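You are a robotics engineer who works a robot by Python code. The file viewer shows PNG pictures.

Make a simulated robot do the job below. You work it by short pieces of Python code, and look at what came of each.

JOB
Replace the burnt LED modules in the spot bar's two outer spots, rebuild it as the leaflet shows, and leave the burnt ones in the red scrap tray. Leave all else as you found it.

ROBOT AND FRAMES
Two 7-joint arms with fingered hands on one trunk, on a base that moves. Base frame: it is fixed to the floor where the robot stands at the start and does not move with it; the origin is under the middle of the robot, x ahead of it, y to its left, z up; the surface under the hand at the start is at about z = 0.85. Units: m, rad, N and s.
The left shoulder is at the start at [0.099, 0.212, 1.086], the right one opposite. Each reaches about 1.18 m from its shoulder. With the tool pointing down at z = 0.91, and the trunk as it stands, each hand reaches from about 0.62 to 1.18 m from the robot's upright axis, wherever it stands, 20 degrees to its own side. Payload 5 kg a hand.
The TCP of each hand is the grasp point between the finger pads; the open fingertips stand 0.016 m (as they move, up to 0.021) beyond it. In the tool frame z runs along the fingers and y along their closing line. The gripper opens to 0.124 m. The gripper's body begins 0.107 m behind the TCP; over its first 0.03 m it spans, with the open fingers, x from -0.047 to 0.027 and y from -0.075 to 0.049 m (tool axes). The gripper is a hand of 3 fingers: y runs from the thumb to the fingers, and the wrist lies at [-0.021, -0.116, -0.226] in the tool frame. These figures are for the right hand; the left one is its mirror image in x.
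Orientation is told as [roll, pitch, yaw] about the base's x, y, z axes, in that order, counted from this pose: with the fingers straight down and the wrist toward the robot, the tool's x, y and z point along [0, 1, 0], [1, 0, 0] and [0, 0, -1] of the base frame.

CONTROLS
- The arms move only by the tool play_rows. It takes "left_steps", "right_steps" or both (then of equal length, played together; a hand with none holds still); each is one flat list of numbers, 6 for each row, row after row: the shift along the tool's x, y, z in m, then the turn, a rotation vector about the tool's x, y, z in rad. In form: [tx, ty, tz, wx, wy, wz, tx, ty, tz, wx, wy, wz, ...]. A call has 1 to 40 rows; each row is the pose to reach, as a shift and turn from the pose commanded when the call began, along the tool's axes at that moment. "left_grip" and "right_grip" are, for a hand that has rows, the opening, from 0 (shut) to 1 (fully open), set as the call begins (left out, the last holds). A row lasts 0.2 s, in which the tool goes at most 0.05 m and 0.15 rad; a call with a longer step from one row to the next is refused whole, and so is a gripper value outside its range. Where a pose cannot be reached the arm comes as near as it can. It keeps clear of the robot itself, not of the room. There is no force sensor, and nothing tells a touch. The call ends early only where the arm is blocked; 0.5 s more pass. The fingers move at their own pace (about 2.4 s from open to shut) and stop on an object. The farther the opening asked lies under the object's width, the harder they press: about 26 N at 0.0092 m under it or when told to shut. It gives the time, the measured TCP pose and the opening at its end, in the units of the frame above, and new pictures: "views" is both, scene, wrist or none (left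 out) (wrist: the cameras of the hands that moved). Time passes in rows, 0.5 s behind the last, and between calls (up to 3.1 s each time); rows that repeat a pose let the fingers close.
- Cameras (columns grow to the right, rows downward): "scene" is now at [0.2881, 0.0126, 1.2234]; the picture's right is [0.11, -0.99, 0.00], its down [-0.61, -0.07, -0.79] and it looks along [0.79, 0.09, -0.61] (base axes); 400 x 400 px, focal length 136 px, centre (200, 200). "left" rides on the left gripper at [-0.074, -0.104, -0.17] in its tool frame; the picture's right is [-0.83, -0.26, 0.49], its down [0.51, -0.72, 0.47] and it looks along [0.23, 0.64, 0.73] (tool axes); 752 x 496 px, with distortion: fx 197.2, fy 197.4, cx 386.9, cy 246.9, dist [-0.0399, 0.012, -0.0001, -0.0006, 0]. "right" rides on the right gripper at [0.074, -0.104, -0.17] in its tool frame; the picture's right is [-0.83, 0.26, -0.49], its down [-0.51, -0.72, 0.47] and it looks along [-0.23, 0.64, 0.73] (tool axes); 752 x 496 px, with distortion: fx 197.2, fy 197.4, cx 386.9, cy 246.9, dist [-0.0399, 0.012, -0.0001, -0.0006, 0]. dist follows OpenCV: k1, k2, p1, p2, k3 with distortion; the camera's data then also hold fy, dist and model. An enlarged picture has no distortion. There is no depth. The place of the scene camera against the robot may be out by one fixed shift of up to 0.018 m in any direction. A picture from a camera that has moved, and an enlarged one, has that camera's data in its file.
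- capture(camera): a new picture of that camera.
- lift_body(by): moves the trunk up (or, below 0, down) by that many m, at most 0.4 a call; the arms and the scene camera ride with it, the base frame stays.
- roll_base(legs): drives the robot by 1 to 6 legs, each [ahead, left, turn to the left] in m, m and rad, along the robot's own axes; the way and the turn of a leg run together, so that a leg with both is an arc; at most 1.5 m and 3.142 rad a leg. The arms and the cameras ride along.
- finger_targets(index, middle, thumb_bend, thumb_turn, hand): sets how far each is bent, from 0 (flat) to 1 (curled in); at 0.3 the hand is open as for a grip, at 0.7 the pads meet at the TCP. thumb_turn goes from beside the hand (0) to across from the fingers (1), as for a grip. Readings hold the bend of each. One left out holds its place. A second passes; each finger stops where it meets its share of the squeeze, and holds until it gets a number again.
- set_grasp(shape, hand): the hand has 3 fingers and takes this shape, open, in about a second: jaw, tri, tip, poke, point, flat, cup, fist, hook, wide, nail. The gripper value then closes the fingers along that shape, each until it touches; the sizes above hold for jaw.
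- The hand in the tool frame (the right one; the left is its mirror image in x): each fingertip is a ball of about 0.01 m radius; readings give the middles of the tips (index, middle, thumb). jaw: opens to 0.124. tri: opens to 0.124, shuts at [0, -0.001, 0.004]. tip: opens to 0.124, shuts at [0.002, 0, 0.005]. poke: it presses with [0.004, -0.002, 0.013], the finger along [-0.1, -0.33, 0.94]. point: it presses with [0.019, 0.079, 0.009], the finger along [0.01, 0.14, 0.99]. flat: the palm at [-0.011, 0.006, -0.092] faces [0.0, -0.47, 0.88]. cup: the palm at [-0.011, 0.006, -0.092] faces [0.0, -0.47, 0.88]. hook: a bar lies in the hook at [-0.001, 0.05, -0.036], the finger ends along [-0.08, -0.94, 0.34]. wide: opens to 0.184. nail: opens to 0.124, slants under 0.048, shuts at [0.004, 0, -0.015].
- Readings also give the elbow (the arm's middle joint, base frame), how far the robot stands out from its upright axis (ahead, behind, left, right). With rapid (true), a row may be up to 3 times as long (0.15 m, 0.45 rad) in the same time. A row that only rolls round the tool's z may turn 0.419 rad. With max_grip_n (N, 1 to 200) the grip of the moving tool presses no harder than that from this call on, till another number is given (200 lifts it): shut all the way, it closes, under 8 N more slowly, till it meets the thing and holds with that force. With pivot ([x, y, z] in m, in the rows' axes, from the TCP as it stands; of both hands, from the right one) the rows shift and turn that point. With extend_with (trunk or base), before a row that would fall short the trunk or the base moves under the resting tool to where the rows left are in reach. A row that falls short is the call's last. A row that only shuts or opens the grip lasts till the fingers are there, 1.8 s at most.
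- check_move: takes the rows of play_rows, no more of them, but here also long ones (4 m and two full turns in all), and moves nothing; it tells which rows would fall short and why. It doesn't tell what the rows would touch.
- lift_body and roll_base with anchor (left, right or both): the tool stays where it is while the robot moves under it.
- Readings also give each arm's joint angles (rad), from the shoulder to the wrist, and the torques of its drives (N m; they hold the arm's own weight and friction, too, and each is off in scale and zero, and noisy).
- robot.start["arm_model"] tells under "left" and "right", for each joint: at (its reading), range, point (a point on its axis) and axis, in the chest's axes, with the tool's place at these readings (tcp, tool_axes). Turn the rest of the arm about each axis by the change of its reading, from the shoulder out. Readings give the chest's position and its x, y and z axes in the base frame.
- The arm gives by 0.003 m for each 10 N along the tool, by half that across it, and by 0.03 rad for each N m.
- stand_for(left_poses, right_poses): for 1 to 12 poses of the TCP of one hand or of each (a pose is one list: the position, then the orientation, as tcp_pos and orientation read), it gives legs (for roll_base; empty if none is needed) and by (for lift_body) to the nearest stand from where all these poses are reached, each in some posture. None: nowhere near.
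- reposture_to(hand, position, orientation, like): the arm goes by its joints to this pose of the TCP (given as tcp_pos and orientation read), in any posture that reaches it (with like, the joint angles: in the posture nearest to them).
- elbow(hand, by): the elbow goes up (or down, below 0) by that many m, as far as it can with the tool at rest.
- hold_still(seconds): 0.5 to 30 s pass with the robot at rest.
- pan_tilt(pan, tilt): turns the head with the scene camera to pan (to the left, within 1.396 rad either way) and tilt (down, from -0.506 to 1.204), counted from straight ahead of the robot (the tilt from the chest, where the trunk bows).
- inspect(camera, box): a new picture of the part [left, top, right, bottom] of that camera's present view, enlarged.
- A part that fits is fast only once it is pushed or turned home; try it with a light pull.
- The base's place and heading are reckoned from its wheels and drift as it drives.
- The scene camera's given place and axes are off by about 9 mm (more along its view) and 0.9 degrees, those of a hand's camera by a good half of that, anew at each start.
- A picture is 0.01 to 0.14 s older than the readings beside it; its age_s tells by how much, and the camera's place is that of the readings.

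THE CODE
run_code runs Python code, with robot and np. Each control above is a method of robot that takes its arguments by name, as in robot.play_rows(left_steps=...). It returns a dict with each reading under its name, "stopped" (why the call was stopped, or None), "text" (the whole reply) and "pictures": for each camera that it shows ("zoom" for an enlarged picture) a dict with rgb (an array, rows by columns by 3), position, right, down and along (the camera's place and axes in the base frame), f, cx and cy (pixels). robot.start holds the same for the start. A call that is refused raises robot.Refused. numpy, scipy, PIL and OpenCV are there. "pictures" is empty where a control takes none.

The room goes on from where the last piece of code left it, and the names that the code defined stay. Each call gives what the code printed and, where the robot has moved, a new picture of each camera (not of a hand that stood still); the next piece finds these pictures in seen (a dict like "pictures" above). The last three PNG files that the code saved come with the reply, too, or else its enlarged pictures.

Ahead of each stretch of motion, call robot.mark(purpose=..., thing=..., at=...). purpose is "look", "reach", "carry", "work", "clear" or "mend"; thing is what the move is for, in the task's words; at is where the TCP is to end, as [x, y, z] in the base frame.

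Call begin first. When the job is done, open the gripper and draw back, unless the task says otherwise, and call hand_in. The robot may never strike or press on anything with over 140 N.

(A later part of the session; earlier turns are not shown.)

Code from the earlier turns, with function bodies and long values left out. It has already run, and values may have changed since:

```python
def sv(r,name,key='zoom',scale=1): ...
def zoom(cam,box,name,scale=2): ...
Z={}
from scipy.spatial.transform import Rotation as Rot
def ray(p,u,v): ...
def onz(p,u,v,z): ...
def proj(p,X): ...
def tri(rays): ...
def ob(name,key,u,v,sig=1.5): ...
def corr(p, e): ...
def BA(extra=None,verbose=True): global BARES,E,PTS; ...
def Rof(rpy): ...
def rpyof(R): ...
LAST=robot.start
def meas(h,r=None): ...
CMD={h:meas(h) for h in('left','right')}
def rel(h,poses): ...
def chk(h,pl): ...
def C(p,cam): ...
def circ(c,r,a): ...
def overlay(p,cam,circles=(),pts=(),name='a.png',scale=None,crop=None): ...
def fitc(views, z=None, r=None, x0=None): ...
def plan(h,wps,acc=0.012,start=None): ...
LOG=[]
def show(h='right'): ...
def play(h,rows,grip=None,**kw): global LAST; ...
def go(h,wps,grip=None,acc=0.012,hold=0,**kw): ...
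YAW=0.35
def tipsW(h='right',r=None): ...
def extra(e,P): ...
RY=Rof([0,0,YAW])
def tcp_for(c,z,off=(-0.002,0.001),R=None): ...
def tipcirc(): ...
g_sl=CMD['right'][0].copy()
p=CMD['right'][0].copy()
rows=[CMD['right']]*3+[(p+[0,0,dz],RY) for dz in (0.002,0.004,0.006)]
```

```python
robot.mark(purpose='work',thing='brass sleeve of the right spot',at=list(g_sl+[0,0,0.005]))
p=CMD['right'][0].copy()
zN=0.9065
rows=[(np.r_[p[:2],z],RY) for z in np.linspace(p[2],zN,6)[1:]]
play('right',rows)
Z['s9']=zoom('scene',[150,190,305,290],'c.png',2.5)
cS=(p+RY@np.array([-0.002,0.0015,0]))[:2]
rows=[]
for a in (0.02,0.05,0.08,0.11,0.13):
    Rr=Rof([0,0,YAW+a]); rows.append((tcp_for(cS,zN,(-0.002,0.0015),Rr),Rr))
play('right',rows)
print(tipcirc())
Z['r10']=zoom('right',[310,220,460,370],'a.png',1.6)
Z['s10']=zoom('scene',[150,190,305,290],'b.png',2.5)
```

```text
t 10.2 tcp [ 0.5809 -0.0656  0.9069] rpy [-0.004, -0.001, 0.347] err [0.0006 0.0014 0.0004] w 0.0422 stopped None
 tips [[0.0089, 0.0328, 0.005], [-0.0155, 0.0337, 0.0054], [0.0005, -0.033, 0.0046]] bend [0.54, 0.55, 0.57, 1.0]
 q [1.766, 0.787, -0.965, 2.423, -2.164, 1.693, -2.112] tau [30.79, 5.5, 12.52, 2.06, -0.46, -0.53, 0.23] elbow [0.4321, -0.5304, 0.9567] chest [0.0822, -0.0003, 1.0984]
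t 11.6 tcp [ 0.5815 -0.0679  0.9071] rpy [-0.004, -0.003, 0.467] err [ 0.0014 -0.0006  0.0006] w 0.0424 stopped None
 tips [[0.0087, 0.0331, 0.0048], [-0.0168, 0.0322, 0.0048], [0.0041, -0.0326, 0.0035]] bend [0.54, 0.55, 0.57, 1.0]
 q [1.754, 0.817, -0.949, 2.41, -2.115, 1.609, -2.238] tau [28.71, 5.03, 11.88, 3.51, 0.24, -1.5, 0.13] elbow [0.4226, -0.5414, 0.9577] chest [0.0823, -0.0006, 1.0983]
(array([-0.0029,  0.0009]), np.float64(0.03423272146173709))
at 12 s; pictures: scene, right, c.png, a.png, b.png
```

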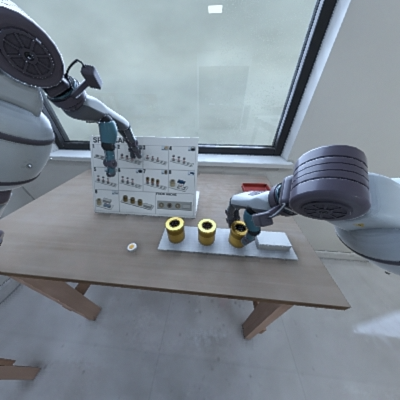

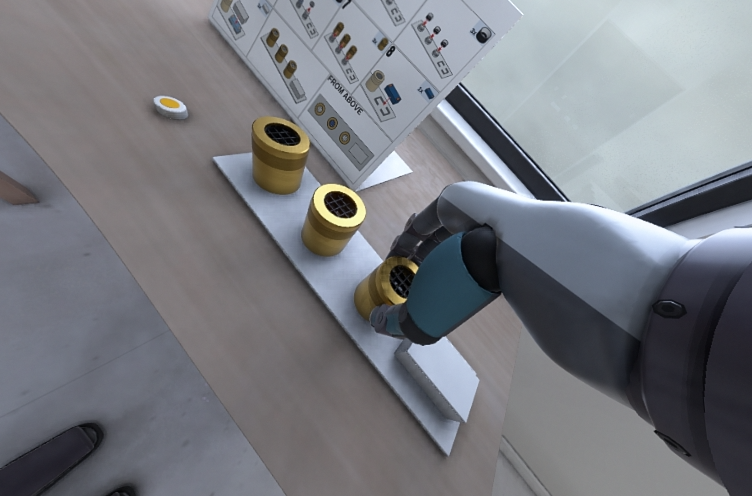

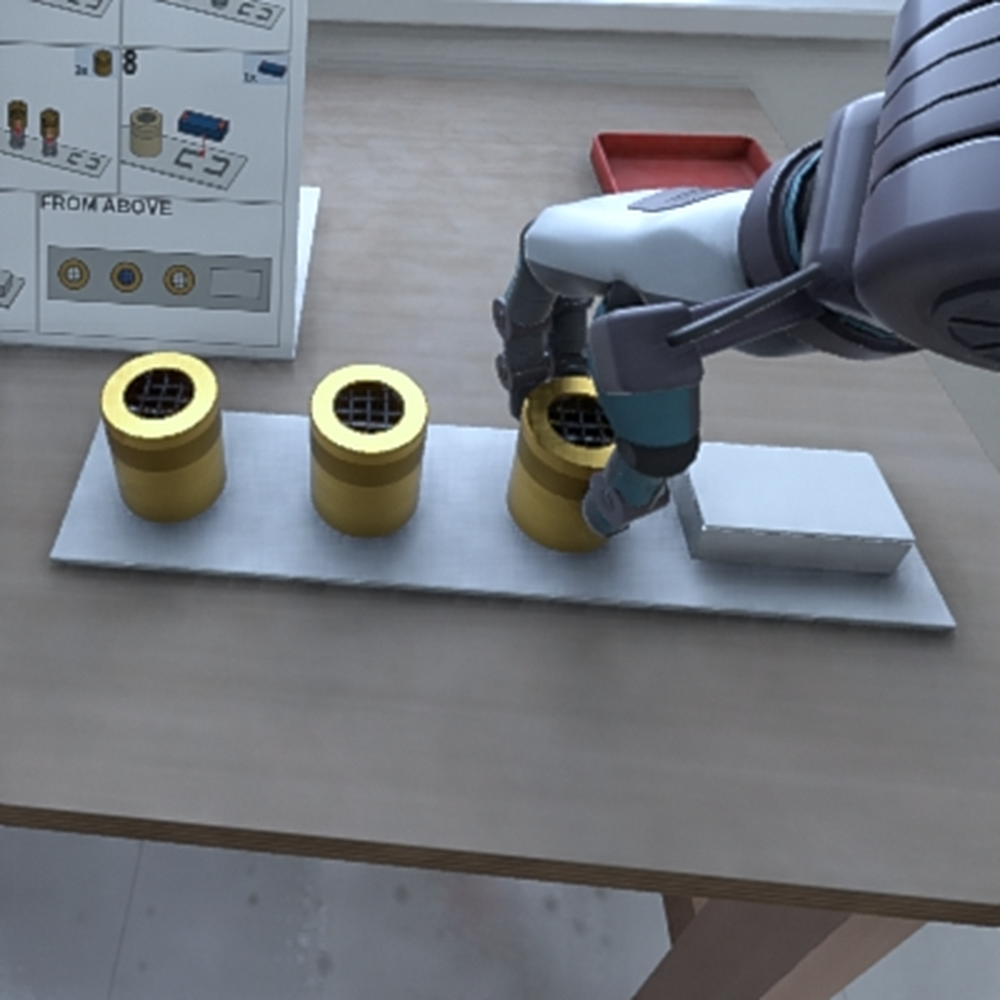

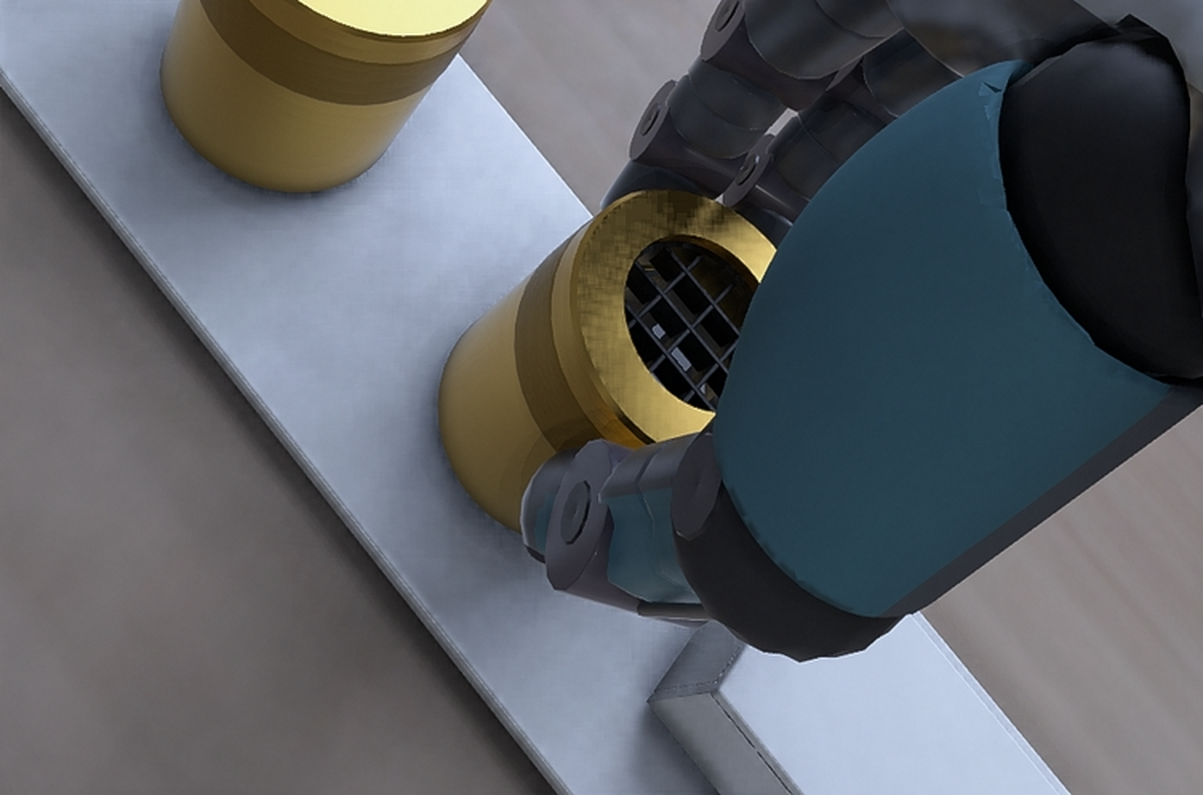

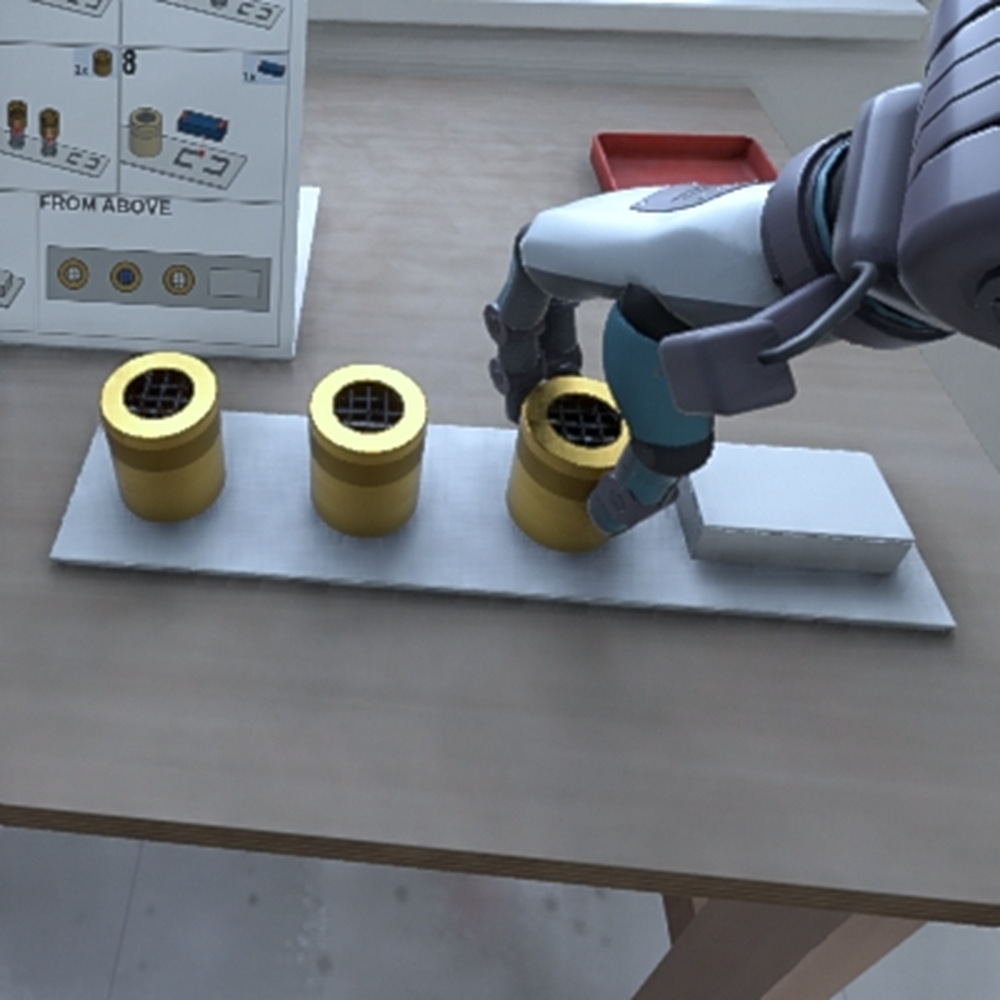

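```python
AM=robot.start['arm_model']
def fk(h,q,r=None):
    r=r or LAST; m=AM[h]; Rc=np.array(r['chest axes']).T; pc=np.array(r['chest position'])
    Racc=np.eye(3); tacc=np.zeros(3); P=[];A=[]
    for i in range(7):
        p=Racc@np.array(m['point'][i])+tacc; a=Racc@np.array(m['axis'][i]); P.append(p);A.append(a)
        Ri=Rot.from_rotvec(a/np.linalg.norm(a)*(q[i]-m['at'][i])).as_matrix()
        Racc=Ri@Racc; tacc=Ri@(tacc-p)+p
    t=Racc@np.array(m['tcp'])+tacc; Rt=Racc@np.array(m['tool_axes']).T
    P=np.array(P)@Rc.T+pc;A=np.array(A)@Rc.T;t=Rc@t+pc
    J=np.vstack([np.cross(A,t-P).T,A.T])
    return t,Rc@Rt,J,P
def wrench(a,b,h='right'):
    t,Rt,J,P=fk(h,b[h+'_joint angles'],b); d=np.array(b[h+'_joint torques'])-np.array(a[h+'_joint torques'])
    W=1/np.array([1,1,0.7,0.7,0.25,0.25,0.15])
    return np.linalg.lstsq(J.T*W[:,None],d*W,rcond=None)[0]
t,Rt,J,P=fk('right',LAST['right_joint angles']); print(t,rpyof(Rt));print(J);print(P)
for i in range(2,len(LOG)): print(i,LOG[i]['time_s'],wrench(LOG[1],LOG[i]))
Z['r11']=zoom('right',[345,245,435,335],'a.png',1.6)
zoom('right',[200,110,380,270],'b.png',1.6)
```

```text
[ 0.5815 -0.0697  0.9058] [-0.0041 -0.0017  0.4665]
[[ 0.1807  0.1286  0.1739 -0.4127 -0.2342 -0.0271 -0.0043]
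 [-0.0001 -0.5136 -0.0316  0.1447  0.0527 -0.2337  0.0464]
 [ 0.483  -0.0618  0.4402  0.0488 -0.0818 -0.0844  0.0127]
 [ 0.     -0.4325  0.6171 -0.0314  0.0661 -0.837   0.5402]
 [-1.      0.0002 -0.729  -0.399   0.914   0.2692  0.2683]
 [-0.0002 -0.9015 -0.2962  0.9164  0.4001 -0.4764 -0.7976]]
[[ 0.0985 -0.1286  1.0865]
 [ 0.0985 -0.2123  1.0865]
 [ 0.187  -0.3169  1.0439]
 [ 0.4219 -0.5411  0.9544]
 [ 0.467  -0.4145  1.011 ]
 [ 0.4869 -0.1401  1.1312]
 [ 0.5167 -0.1254  1.0874]]
2 6.2 [-0.2973  2.6345  0.6121 -0.79    0.5265 -0.2762]
3 7.3 [ 3.1459  3.1468 17.5567 -1.1346  0.8812 -0.2776]
4 8.8 [ 2.3928  1.8369 20.802  -1.0451  0.6986 -0.3857]
5 10.2 [-0.3884  3.7022  0.1073 -1.0336  0.5685 -0.3965]
6 11.6 [-2.6221  1.0553 -3.6698  0.653   0.0556  0.5752]
at 12 s; pictures: a.png, b.png
```

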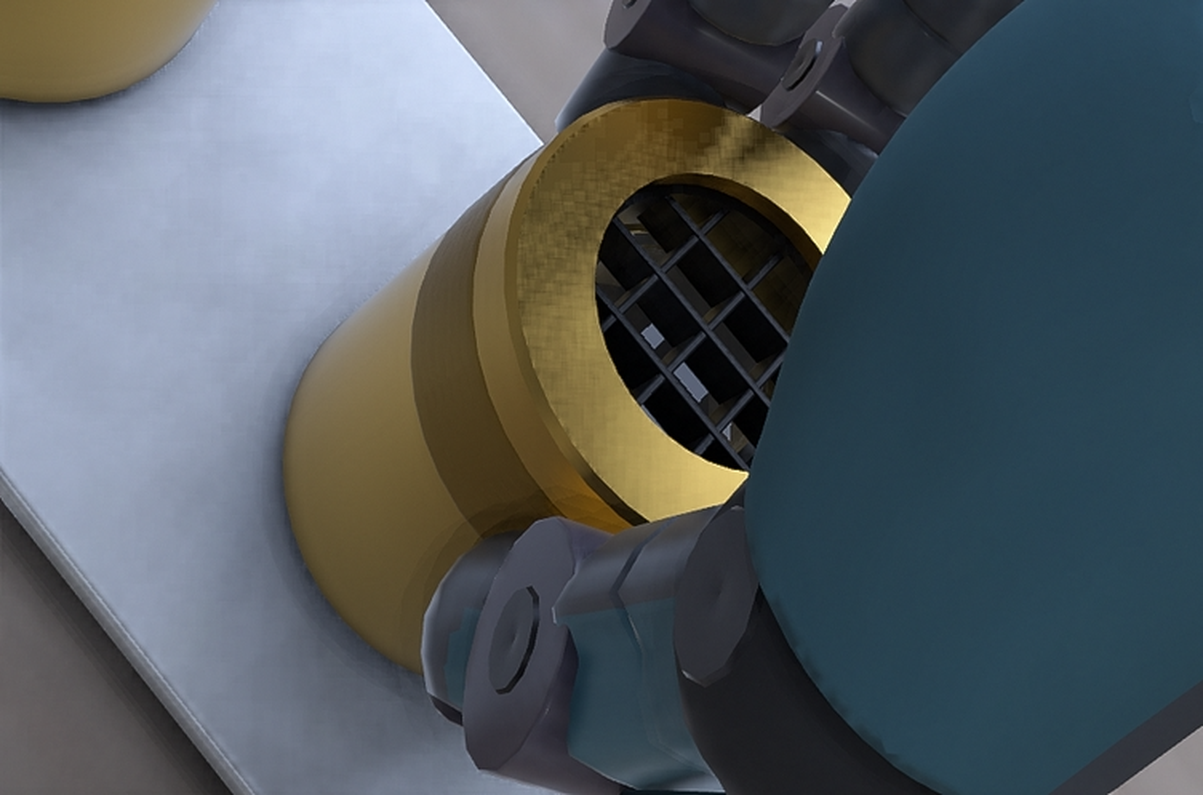

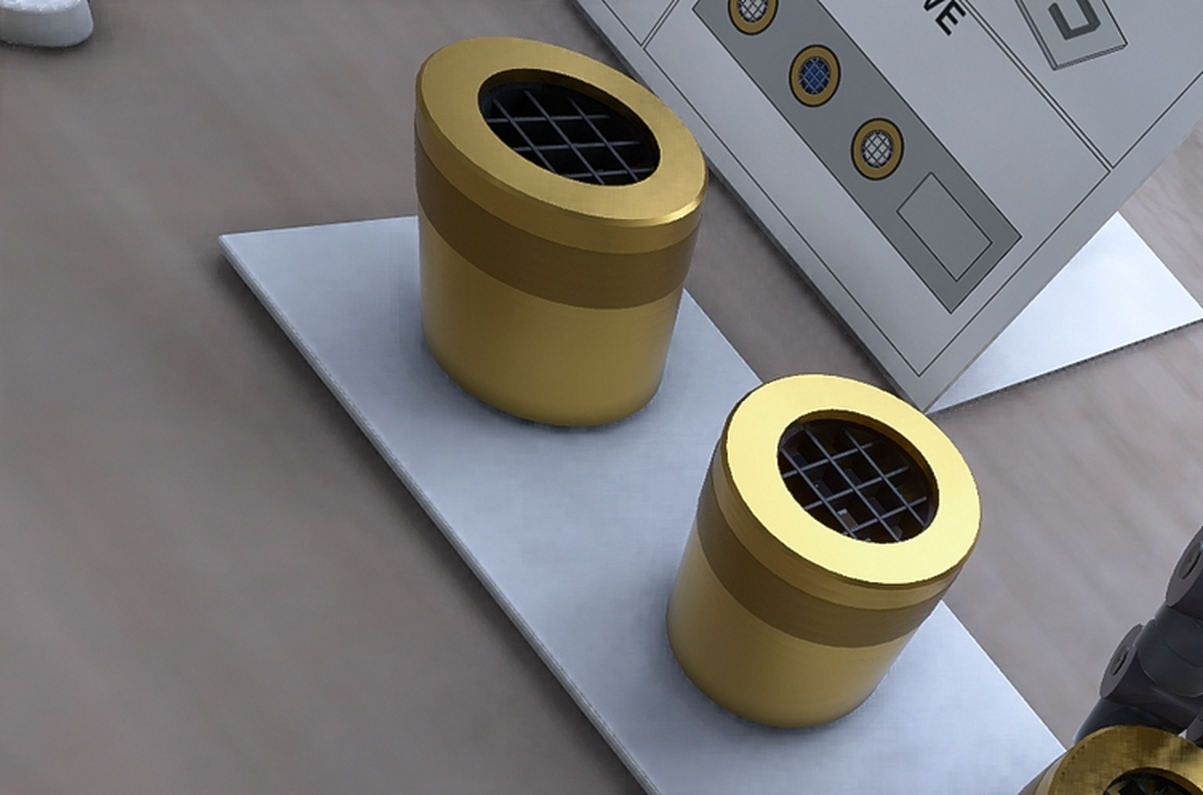

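```python
rows=[]
for a in (0.16,0.20,0.24,0.28,0.30):
    Rr=Rof([0,0,YAW+a]); rows.append((tcp_for(cS,zN,(-0.002,0.0015),Rr),Rr))
play('right',rows)
print(tipcirc(),wrench(LOG[-2],LOG[-1]))
Z['r10']=zoom('right',[345,245,435,335],'a.png',1.6)
Z['s10']=zoom('scene',[150,190,305,290],'b.png',2.5)
```

```text
t 13.0 tcp [ 0.5817 -0.0673  0.9066] rpy [-0.003, -0.002, 0.644] err [0.0017 0.0004 0.0001] w 0.0424 stopped None
 tips [[0.0087, 0.0331, 0.0048], [-0.0174, 0.0329, 0.0063], [-0.0001, -0.0337, 0.004]] bend [0.54, 0.55, 0.57, 1.0]
 q [1.74, 0.846, -0.929, 2.386, -2.026, 1.503, -2.428] tau [28.72, 7.11, 12.56, 2.5, -0.2, -1.05, 0.04] elbow [0.4123, -0.5515, 0.9569] chest [0.0819, -0.0004, 1.0984]
(array([-0.0041,  0.0008]), np.float64(0.034738467546830284)) [ 1.0247 -4.7301 -0.2633  0.6219 -0.0785  0.1668]
at 13 s; pictures: scene, right, a.png, b.png
```

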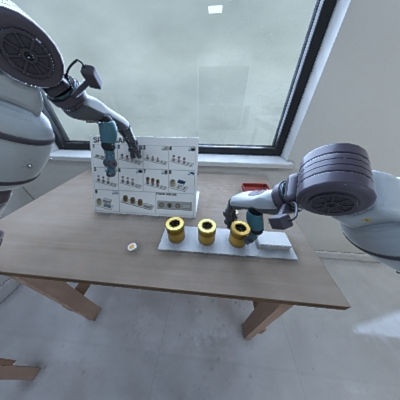

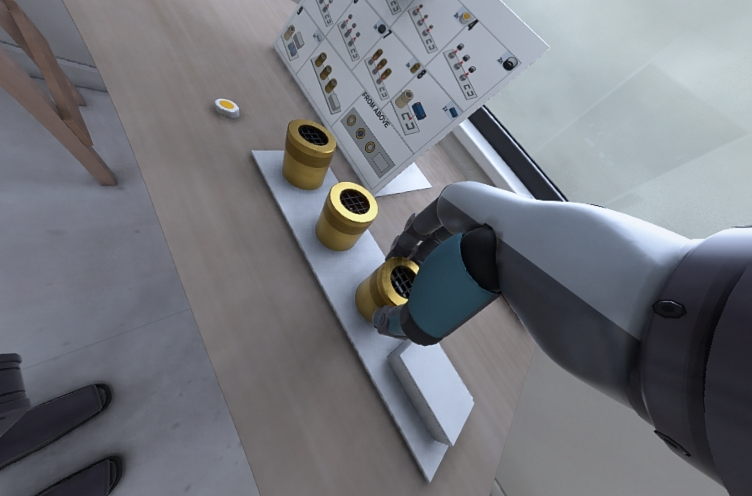

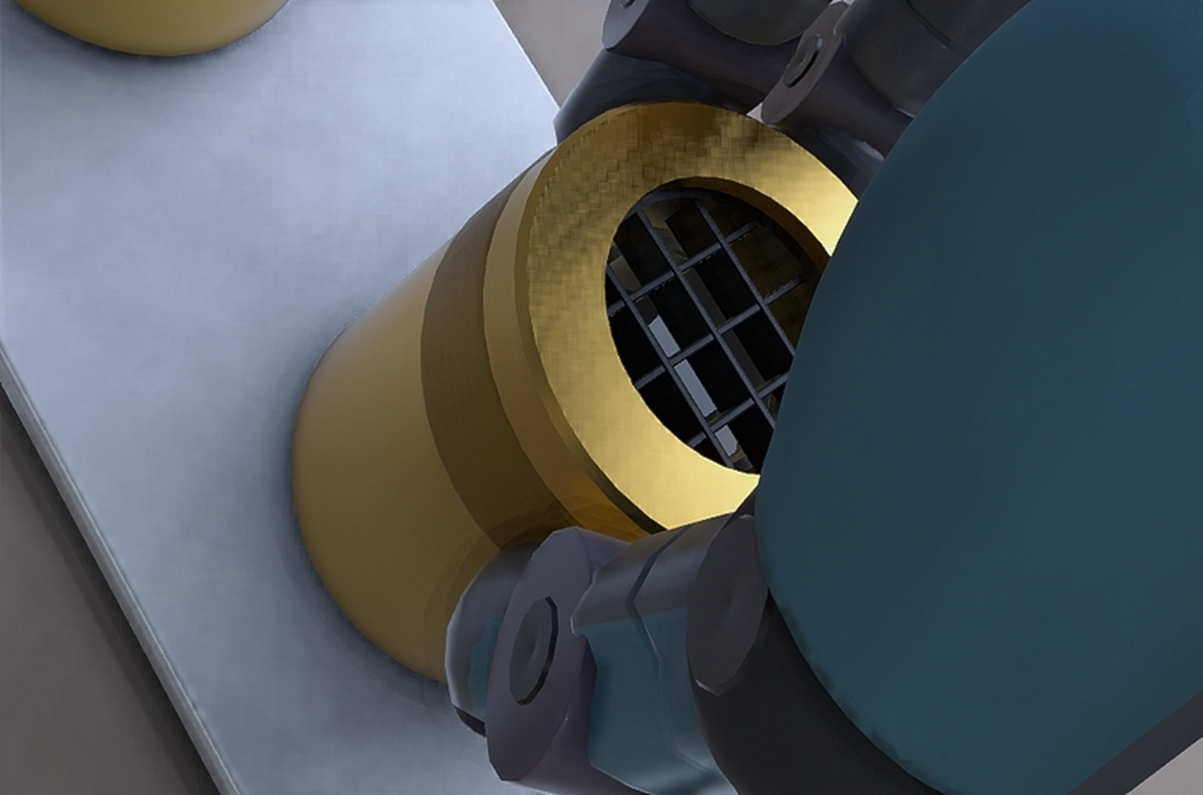

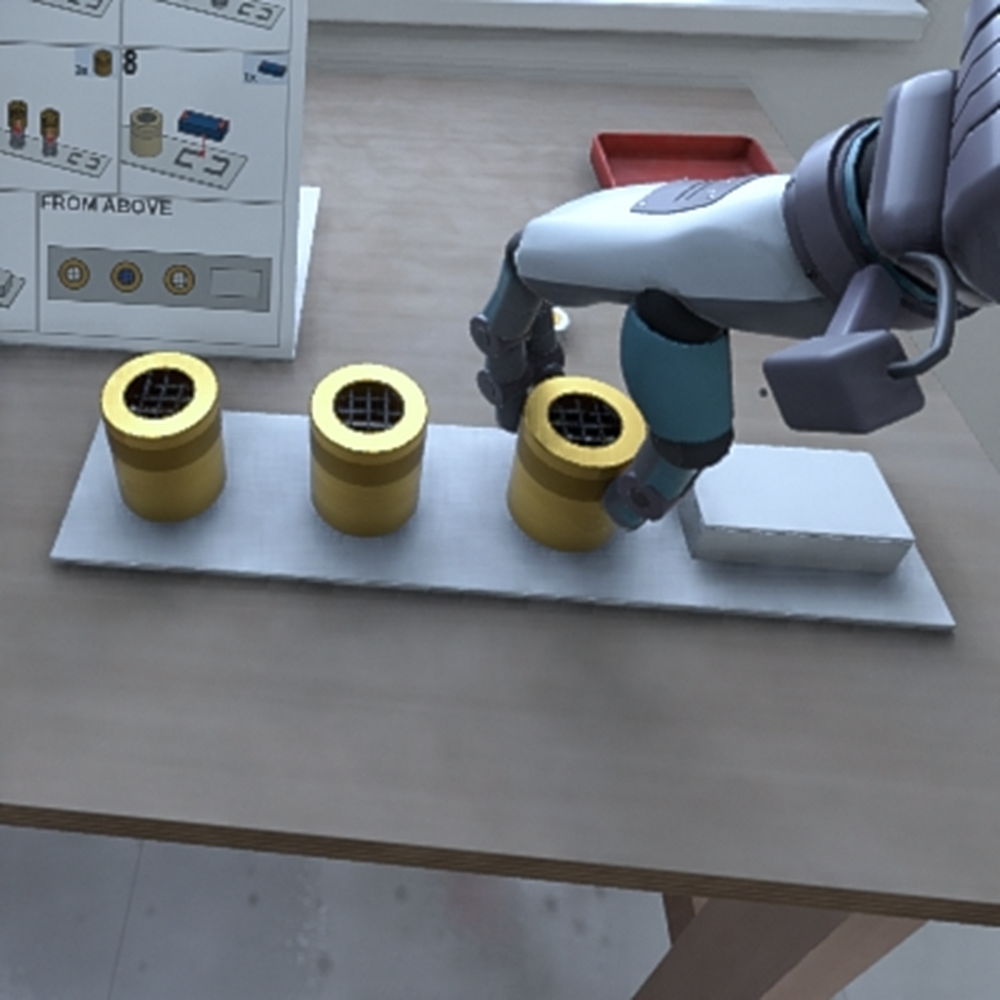

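```python
Y2=YAW+0.30; R2=Rof([0,0,Y2])
p=CMD['right'][0].copy(); UNL=(p.copy(),meas('right'))
robot.mark(purpose='work',thing='brass sleeve of the right spot',at=list(p+[0,0,0.006]))
play('right',[(p+[0,0,dz],R2) for dz in (0.002,0.004,0.006)])
print(tipcirc(),wrench(LOG[-2],LOG[-1]))
Z['r10']=zoom('right',[345,245,435,335],'a.png',1.6)
Z['s8']=zoom('scene',[205,195,272,262],'b.png',2.5)
```

```text
t 13.8 tcp [ 0.5798 -0.0673  0.9069] rpy [-0.002, 0.0, 0.645] err [-0.0002  0.0004 -0.0056] w 0.042 stopped None
 tips [[0.01, 0.0332, 0.0049], [-0.0174, 0.0329, 0.0063], [-0.0001, -0.0337, 0.004]] bend [0.54, 0.55, 0.57, 1.0]
 q [1.744, 0.846, -0.929, 2.384, -2.021, 1.506, -2.428] tau [36.79, 6.29, 19.02, 1.7, -1.46, -2.04, 0.19] elbow [0.4118, -0.5522, 0.957] chest [0.0829, 0.0005, 1.0985]
(array([-0.0033,  0.001 ]), np.float64(0.034854701613937396)) [ 3.3566  2.0033 16.1932 -1.0394  0.6893 -0.1818]
at 14 s; pictures: scene, a.png, b.png
```

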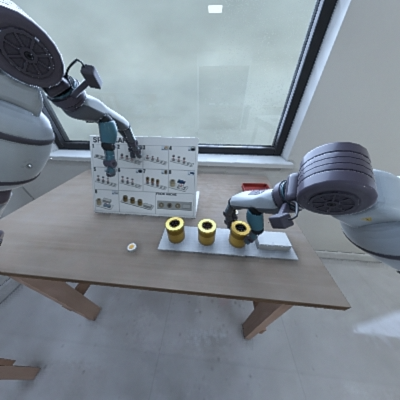

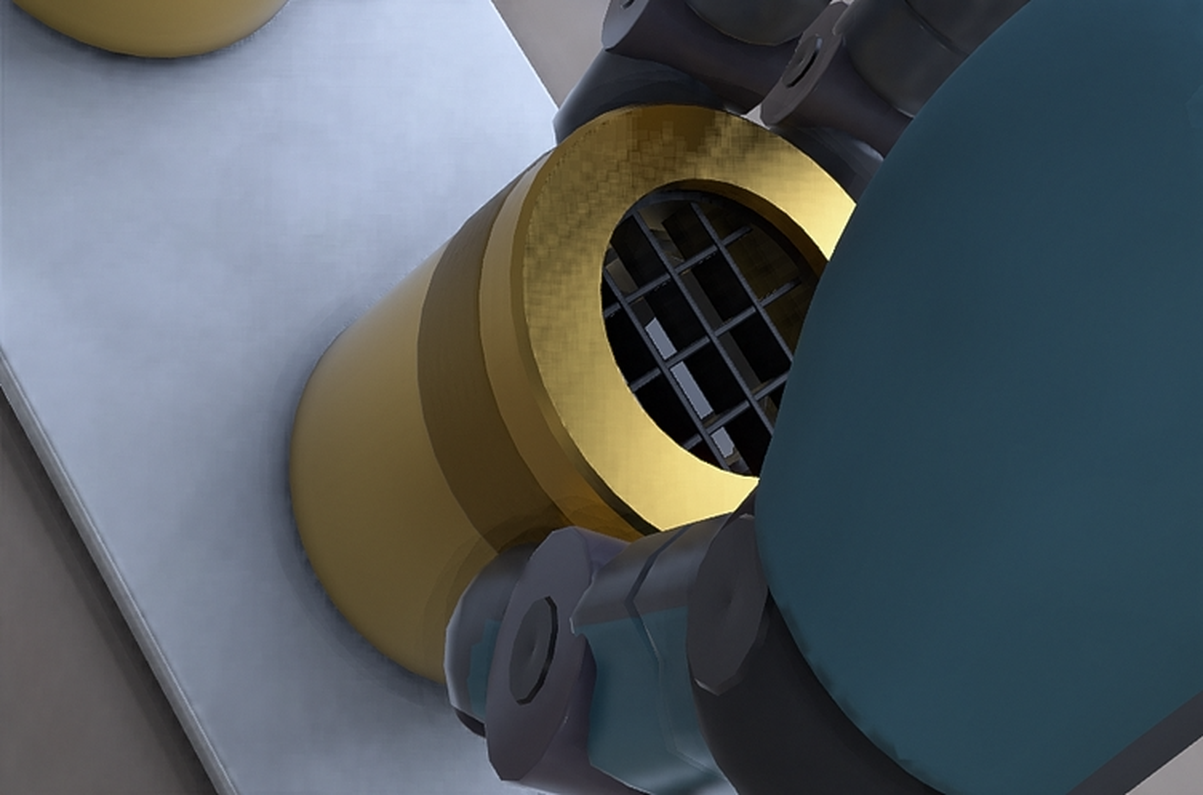

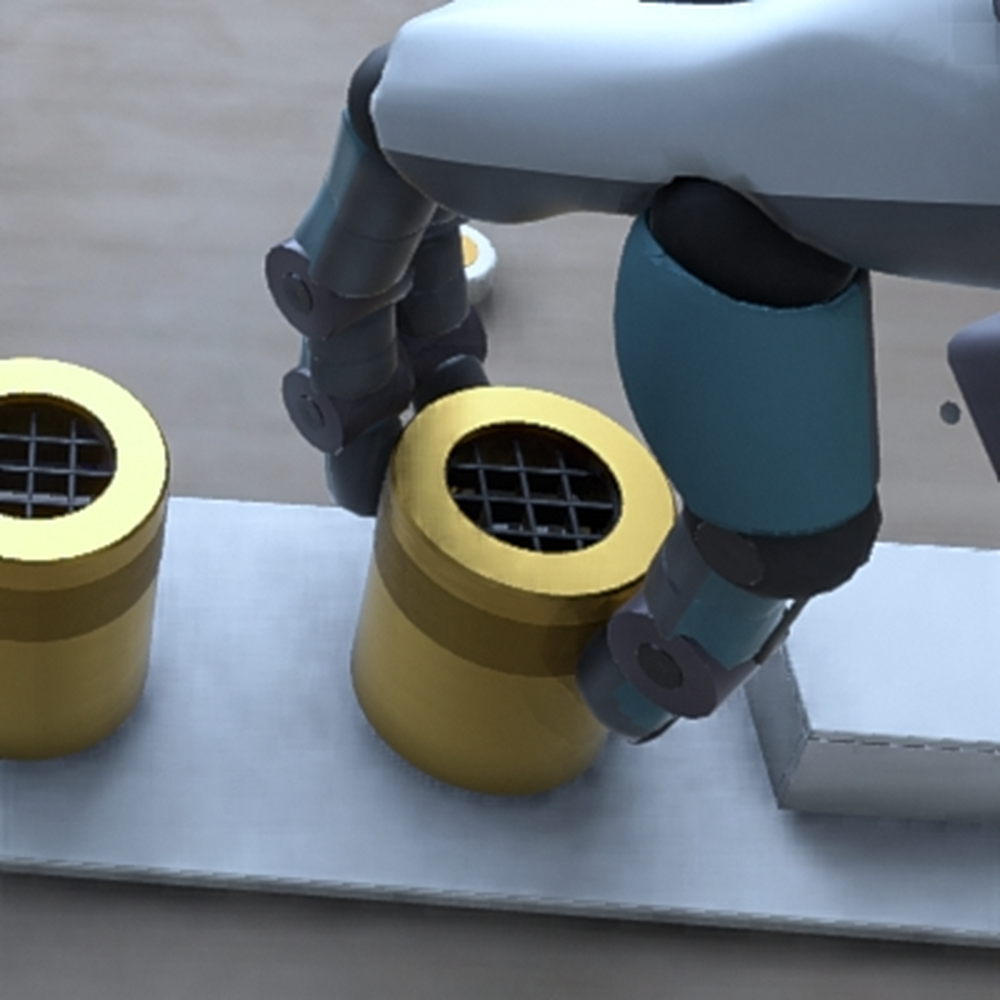

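```python
def turnrows(c,y0,y1,z0,z1,step=0.1,off=(-0.002,0.0015)):
    n=max(1,int(np.ceil(abs(y1-y0)/step))); out=[]
    for i in range(1,n+1):
        Rr=Rof([0,0,y0+(y1-y0)*i/n]); out.append((tcp_for(c,z0+(z1-z0)*i/n,off,Rr),Rr))
    return out
print(robot.check_move(right_steps=rel('right',turnrows(cS,Y2,2.6,0.908,0.908)))['text'])
print(robot.check_move(right_steps=rel('right',turnrows(cS,Y2,-1.6,0.908,0.908)))['text'])
```

```text
right hand would fall short: row 6, 7, 8, 9, 10, 11, 12, 13, 14, 15, 16, 17, 18, 19, 20 (row 6: joint 7 at its end (1 is at the shoulder); short by 0.003 m and 0.07 rad; another posture of the arm reaches the last pose; with extend_with the robot looks for a place from which the rows are in reach)
right fingertips at the last pose, as now bent (base frame): [[0.55, -0.062, 0.903], [0.563, -0.039, 0.903], [0.611, -0.088, 0.904]]
every row is in reach
right fingertips at the last pose, as now bent (base frame): [[0.593, -0.1, 0.903], [0.567, -0.1, 0.903], [0.586, -0.034, 0.904]]
at 14 s; pictures: scene
```

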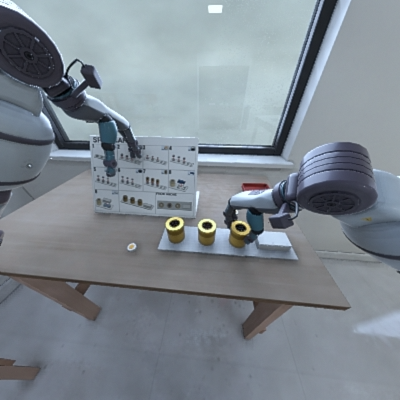

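```python
robot.mark(purpose='work',thing='brass sleeve of the right spot',at=list(tcp_for(cS,0.909)))
rows=[(tcp_for(cS,0.909,(-0.002,0.0015),R2),R2)]+turnrows(cS,Y2,1.10,0.909,0.909,0.09)
play('right',rows)
print(tipcirc(),wrench(LOG[-3],LOG[-1]))
Z['r10']=zoom('right',[345,245,435,335],'a.png',1.6)
Z['s8']=zoom('scene',[205,195,272,262],'b.png',2.5)
```

```text
t 15.7 tcp [ 0.5803 -0.0701  0.9061] rpy [-0.002, -0.001, 1.1] err [ 0.0004 -0.0013 -0.0029] w 0.042 stopped None
 tips [[0.01, 0.0332, 0.0049], [-0.0166, 0.0329, 0.0048], [-0.0025, -0.0326, 0.0038]] bend [0.55, 0.55, 0.58, 1.0]
 q [1.717, 0.873, -0.89, 2.281, -1.74, 1.354, -2.962] tau [33.08, 7.75, 15.95, 2.09, -0.11, -1.69, 0.24] elbow [0.3986, -0.561, 0.9544] chest [0.0824, 0.0003, 1.0987]
(array([-0.0029,  0.0016]), np.float64(0.034174740458347085)) [ 0.8577 -1.8064  8.4428  0.0898  0.4232  0.0904]
at 16 s; pictures: scene, right, a.png, b.png
```

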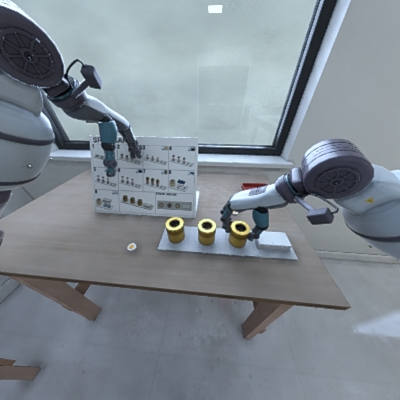

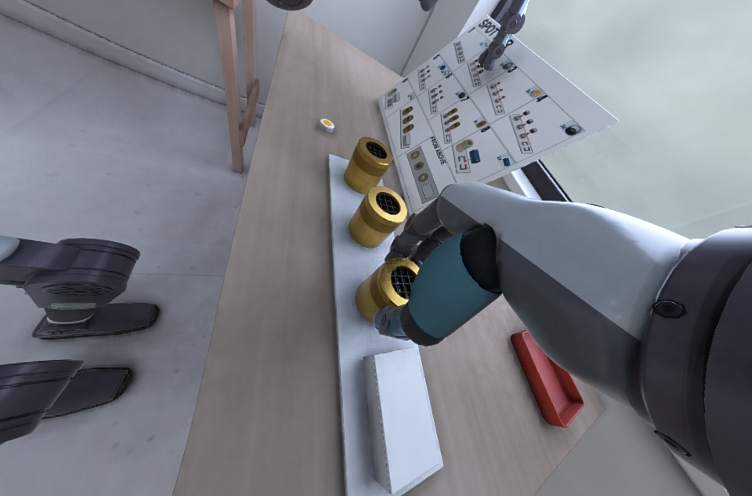

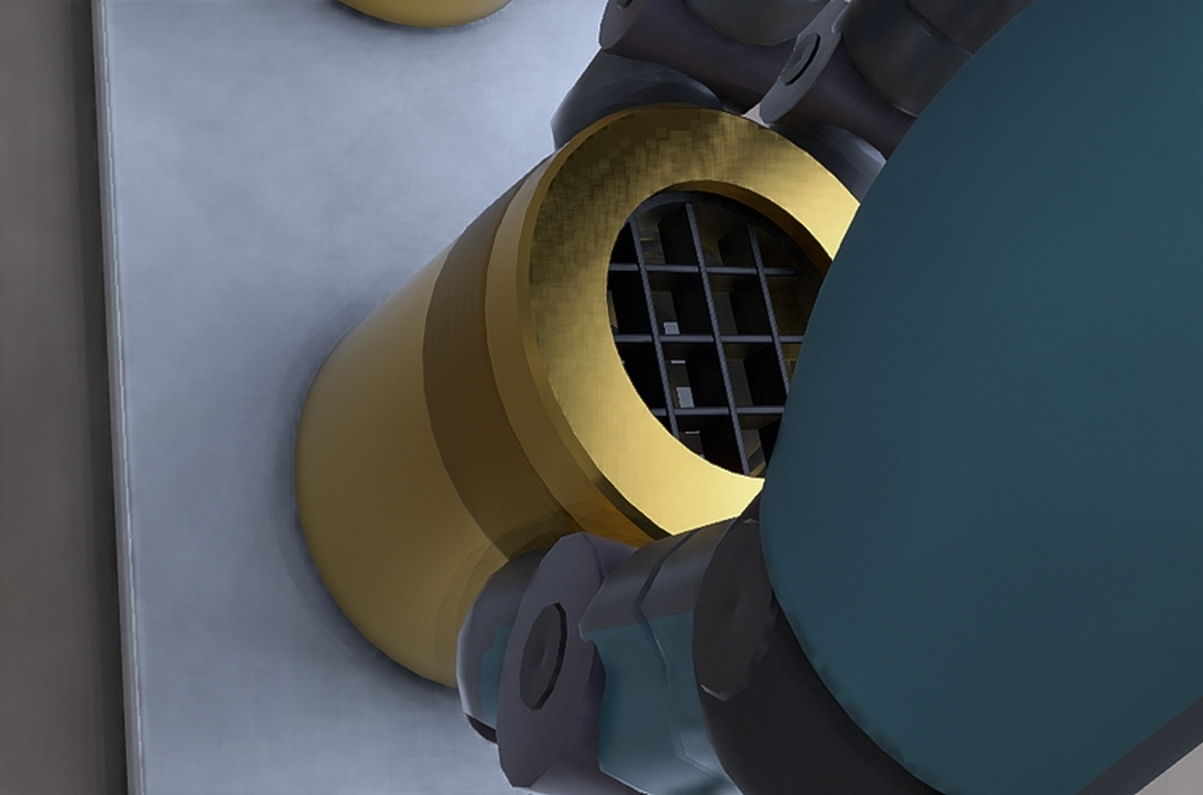

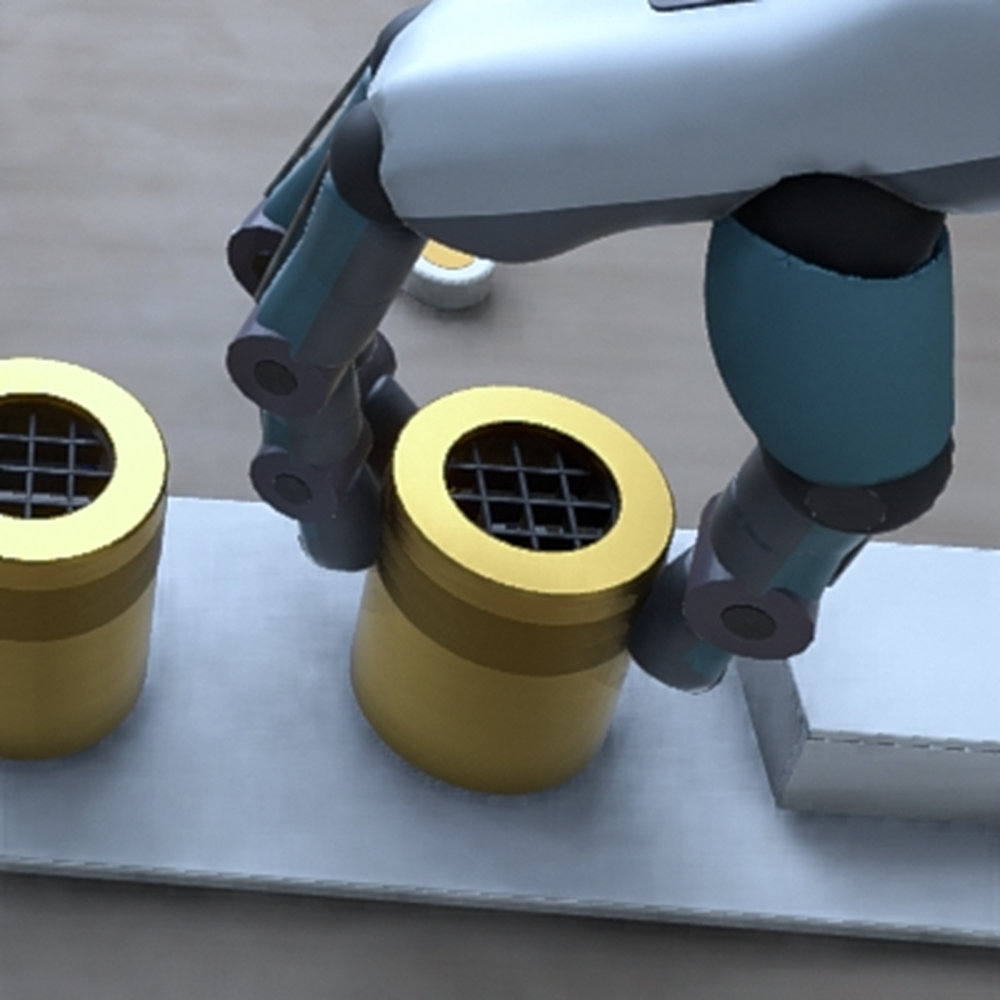

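```python
TURN_R=0.75
robot.mark(purpose='reach',thing='brass sleeve of the right spot',at=list(tcp_for(cS,0.904)))
R3=CMD['right'][1]
play('right',[(tcp_for(cS,0.9065,(-0.002,0.0015),R3),R3)]*3,grip=0.56)
play('right',turnrows(cS,1.10,-0.45,0.9065,0.904,0.2))
Z['s8']=zoom('scene',[205,195,272,262],'b.png',2.5)
```

```text
t 16.8 tcp [ 0.5805 -0.0704  0.905 ] rpy [-0.001, 0.0, 1.098] err [ 0.0006 -0.0016 -0.0015] w 0.0643 stopped None
 tips [[0.0089, 0.0436, 0.005], [-0.0156, 0.0428, 0.0053], [-0.0005, -0.044, 0.0039]] bend [0.48, 0.48, 0.49, 1.0]
 q [1.716, 0.873, -0.892, 2.279, -1.742, 1.354, -2.962] tau [31.15, 7.6, 13.88, 1.91, -0.03, -1.23, 0.17] elbow [0.3986, -0.561, 0.9544] chest [0.0825, -0.0, 1.0983]
t 18.9 tcp [ 0.5828 -0.0656  0.9045] rpy [0.006, -0.004, -0.453] err [0.0009 0.0003 0.0005] w 0.0699 stopped None
 tips [[0.0091, 0.0441, 0.0054], [-0.0151, 0.045, 0.005], [0.0005, -0.0462, 0.0035]] bend [0.47, 0.47, 0.48, 1.0]
 q [2.171, 0.654, -1.424, 2.377, -2.079, 2.009, -1.126] tau [33.78, 0.78, 14.26, -0.42, -1.06, 0.51, 0.19] elbow [0.4978, -0.4746, 1.0813] chest [0.0829, -0.0004, 1.098]
at 19 s; pictures: scene, right, b.png
```

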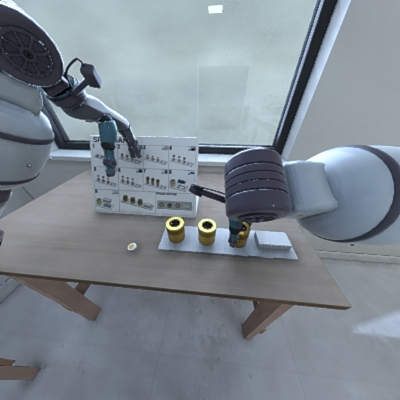

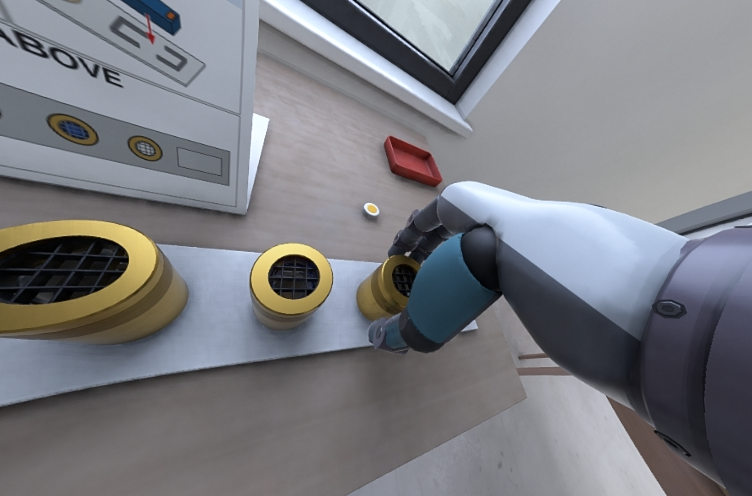

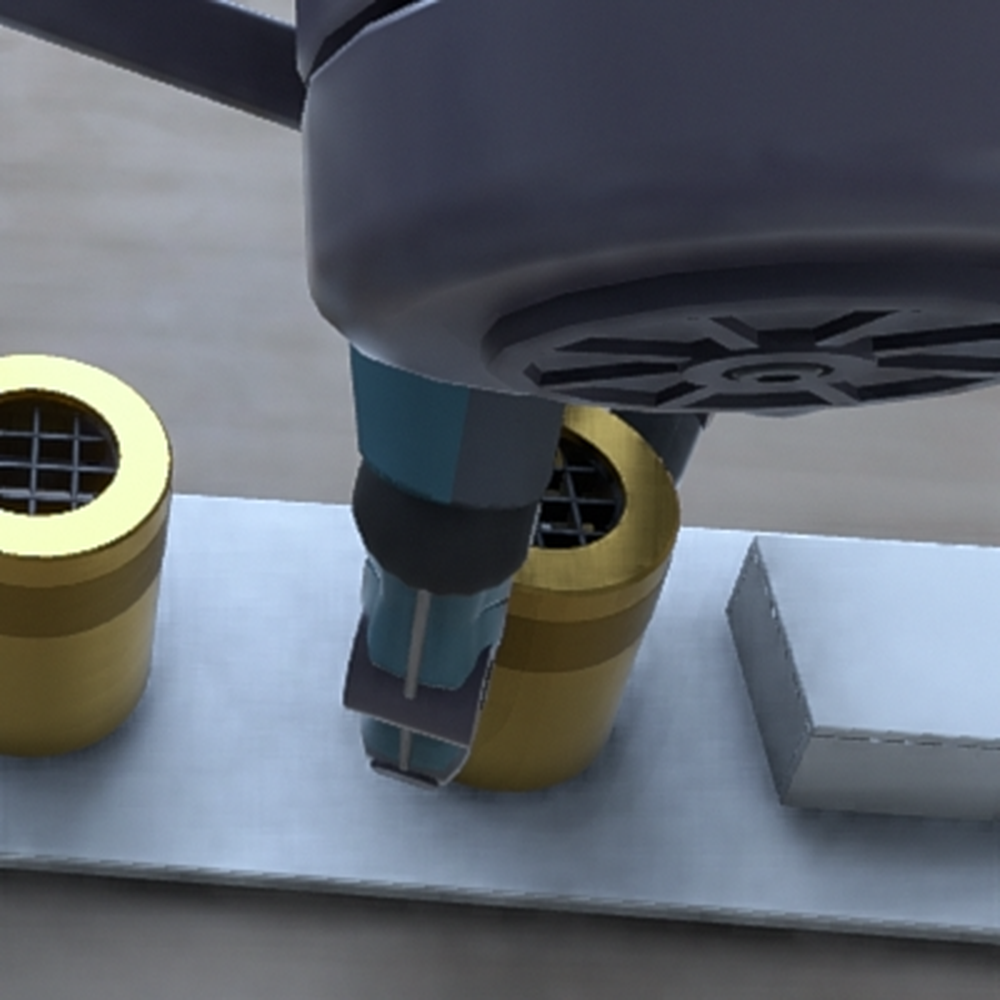

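```python
Z['r12']=zoom('right',[130,110,270,225],'a.png',1.6)
Z['r13']=zoom('right',[240,185,420,335],'b.png',1.6)
robot.mark(purpose='work',thing='brass sleeve of the right spot',at=list(tcp_for(cS,0.907)))
play('right',[CMD['right']],grip=0.0,max_grip_n=22)
print(tipcirc()); z0=meas('right')[0][2]; base=LOG[-1]
y=-0.45; zc=0.9068; zp=0.904
for y1 in (0.1,0.6,1.1):
    play('right',turnrows(cS,y,y1,zp,zc,0.14)); TURN_R+=y1-y; y=y1; zp=zc
    ez=meas('right')[0][2]-zc
    print('turned',TURN_R,'ez',ez,wrench(base,LOG[-1]))
    if ez>-0.0012: break
Z['s8']=zoom('scene',[205,195,272,262],'c.png',2.5)
```

```text
t 20.8 tcp [ 0.5835 -0.066   0.9024] rpy [0.004, -0.006, -0.45] err [ 0.0016 -0.0001 -0.0016] w 0.0445 stopped None
 tips [[0.0086, 0.0334, 0.0049], [-0.0154, 0.033, 0.0052], [0.0001, -0.0337, 0.0028]] bend [0.55, 0.55, 0.56, 1.0]
 q [2.171, 0.654, -1.424, 2.377, -2.08, 2.009, -1.131] tau [34.01, -0.55, 13.44, 1.44, -0.52, 0.19, 0.15] elbow [0.4982, -0.4752, 1.0773] chest [0.0825, -0.0009, 1.0984]
(array([-0.0029,  0.0008]), np.float64(0.03459008985061379))
t 22.0 tcp [ 0.582  -0.0666  0.904 ] rpy [-0.001, -0.003, 0.096] err [ 0.0013 -0.0001 -0.0028] w 0.0437 stopped None
 tips [[0.0102, 0.0337, 0.0047], [-0.0154, 0.033, 0.0052], [0.0013, -0.0342, 0.0038]] bend [0.55, 0.55, 0.57, 1.0]
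 q [2.239, 0.831, -1.491, 2.435, -2.121, 1.574, -1.649] tau [33.2, -0.49, 16.43, 0.73, -1.06, -0.85, 0.32] elbow [0.4481, -0.5409, 1.1017] chest [0.0837, -0.0011, 1.0993]
turned 1.3 ez -0.0028000000000000247 [ 2.2975 -1.0016  2.4902  1.1701  0.2985  0.6919]
t 23.3 tcp [ 0.581  -0.068   0.9038] rpy [0.002, -0.003, 0.603] err [ 0.001  -0.0005 -0.003 ] w 0.0432 stopped None
 tips [[0.0102, 0.0337, 0.0047], [-0.0154, 0.033, 0.0052], [-0.0004, -0.0341, 0.0033]] bend [0.55, 0.55, 0.57, 1.0]
 q [2.225, 0.96, -1.47, 2.393, -1.972, 1.215, -2.232] tau [31.08, -0.1, 16.25, 0.95, -0.42, -0.99, 0.27] elbow [0.4041, -0.5846, 1.0952] chest [0.0838, -0.0004, 1.0957]
turned 1.8 ez -0.0030000000000000027 [ 1.4167 -2.6622  0.8035  1.7214  0.3081  0.8739]
t 24.5 tcp [ 0.5811 -0.0674  0.9038] rpy [-0.003, -0.004, 1.099] err [ 0.0012  0.0014 -0.003 ] w 0.0429 stopped None
 tips [[0.0102, 0.0337, 0.0047], [-0.0154, 0.033, 0.0052], [-0.0004, -0.0341, 0.0033]] bend [0.55, 0.55, 0.57, 1.0]
 q [2.211, 0.998, -1.47, 2.281, -1.632, 1.012, -2.922] tau [31.95, 0.49, 17.02, 1.01, 0.86, -1.68, 0.32] elbow [0.3909, -0.5942, 1.0927] chest [0.0847, 0.0013, 1.098]
turned 2.3000000000000003 ez -0.0030000000000000027 [ 0.8166 -4.9179  3.5152  2.8724  1.0643  1.3105]
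at 24 s; pictures: scene, right, a.png, b.png, c.png
```

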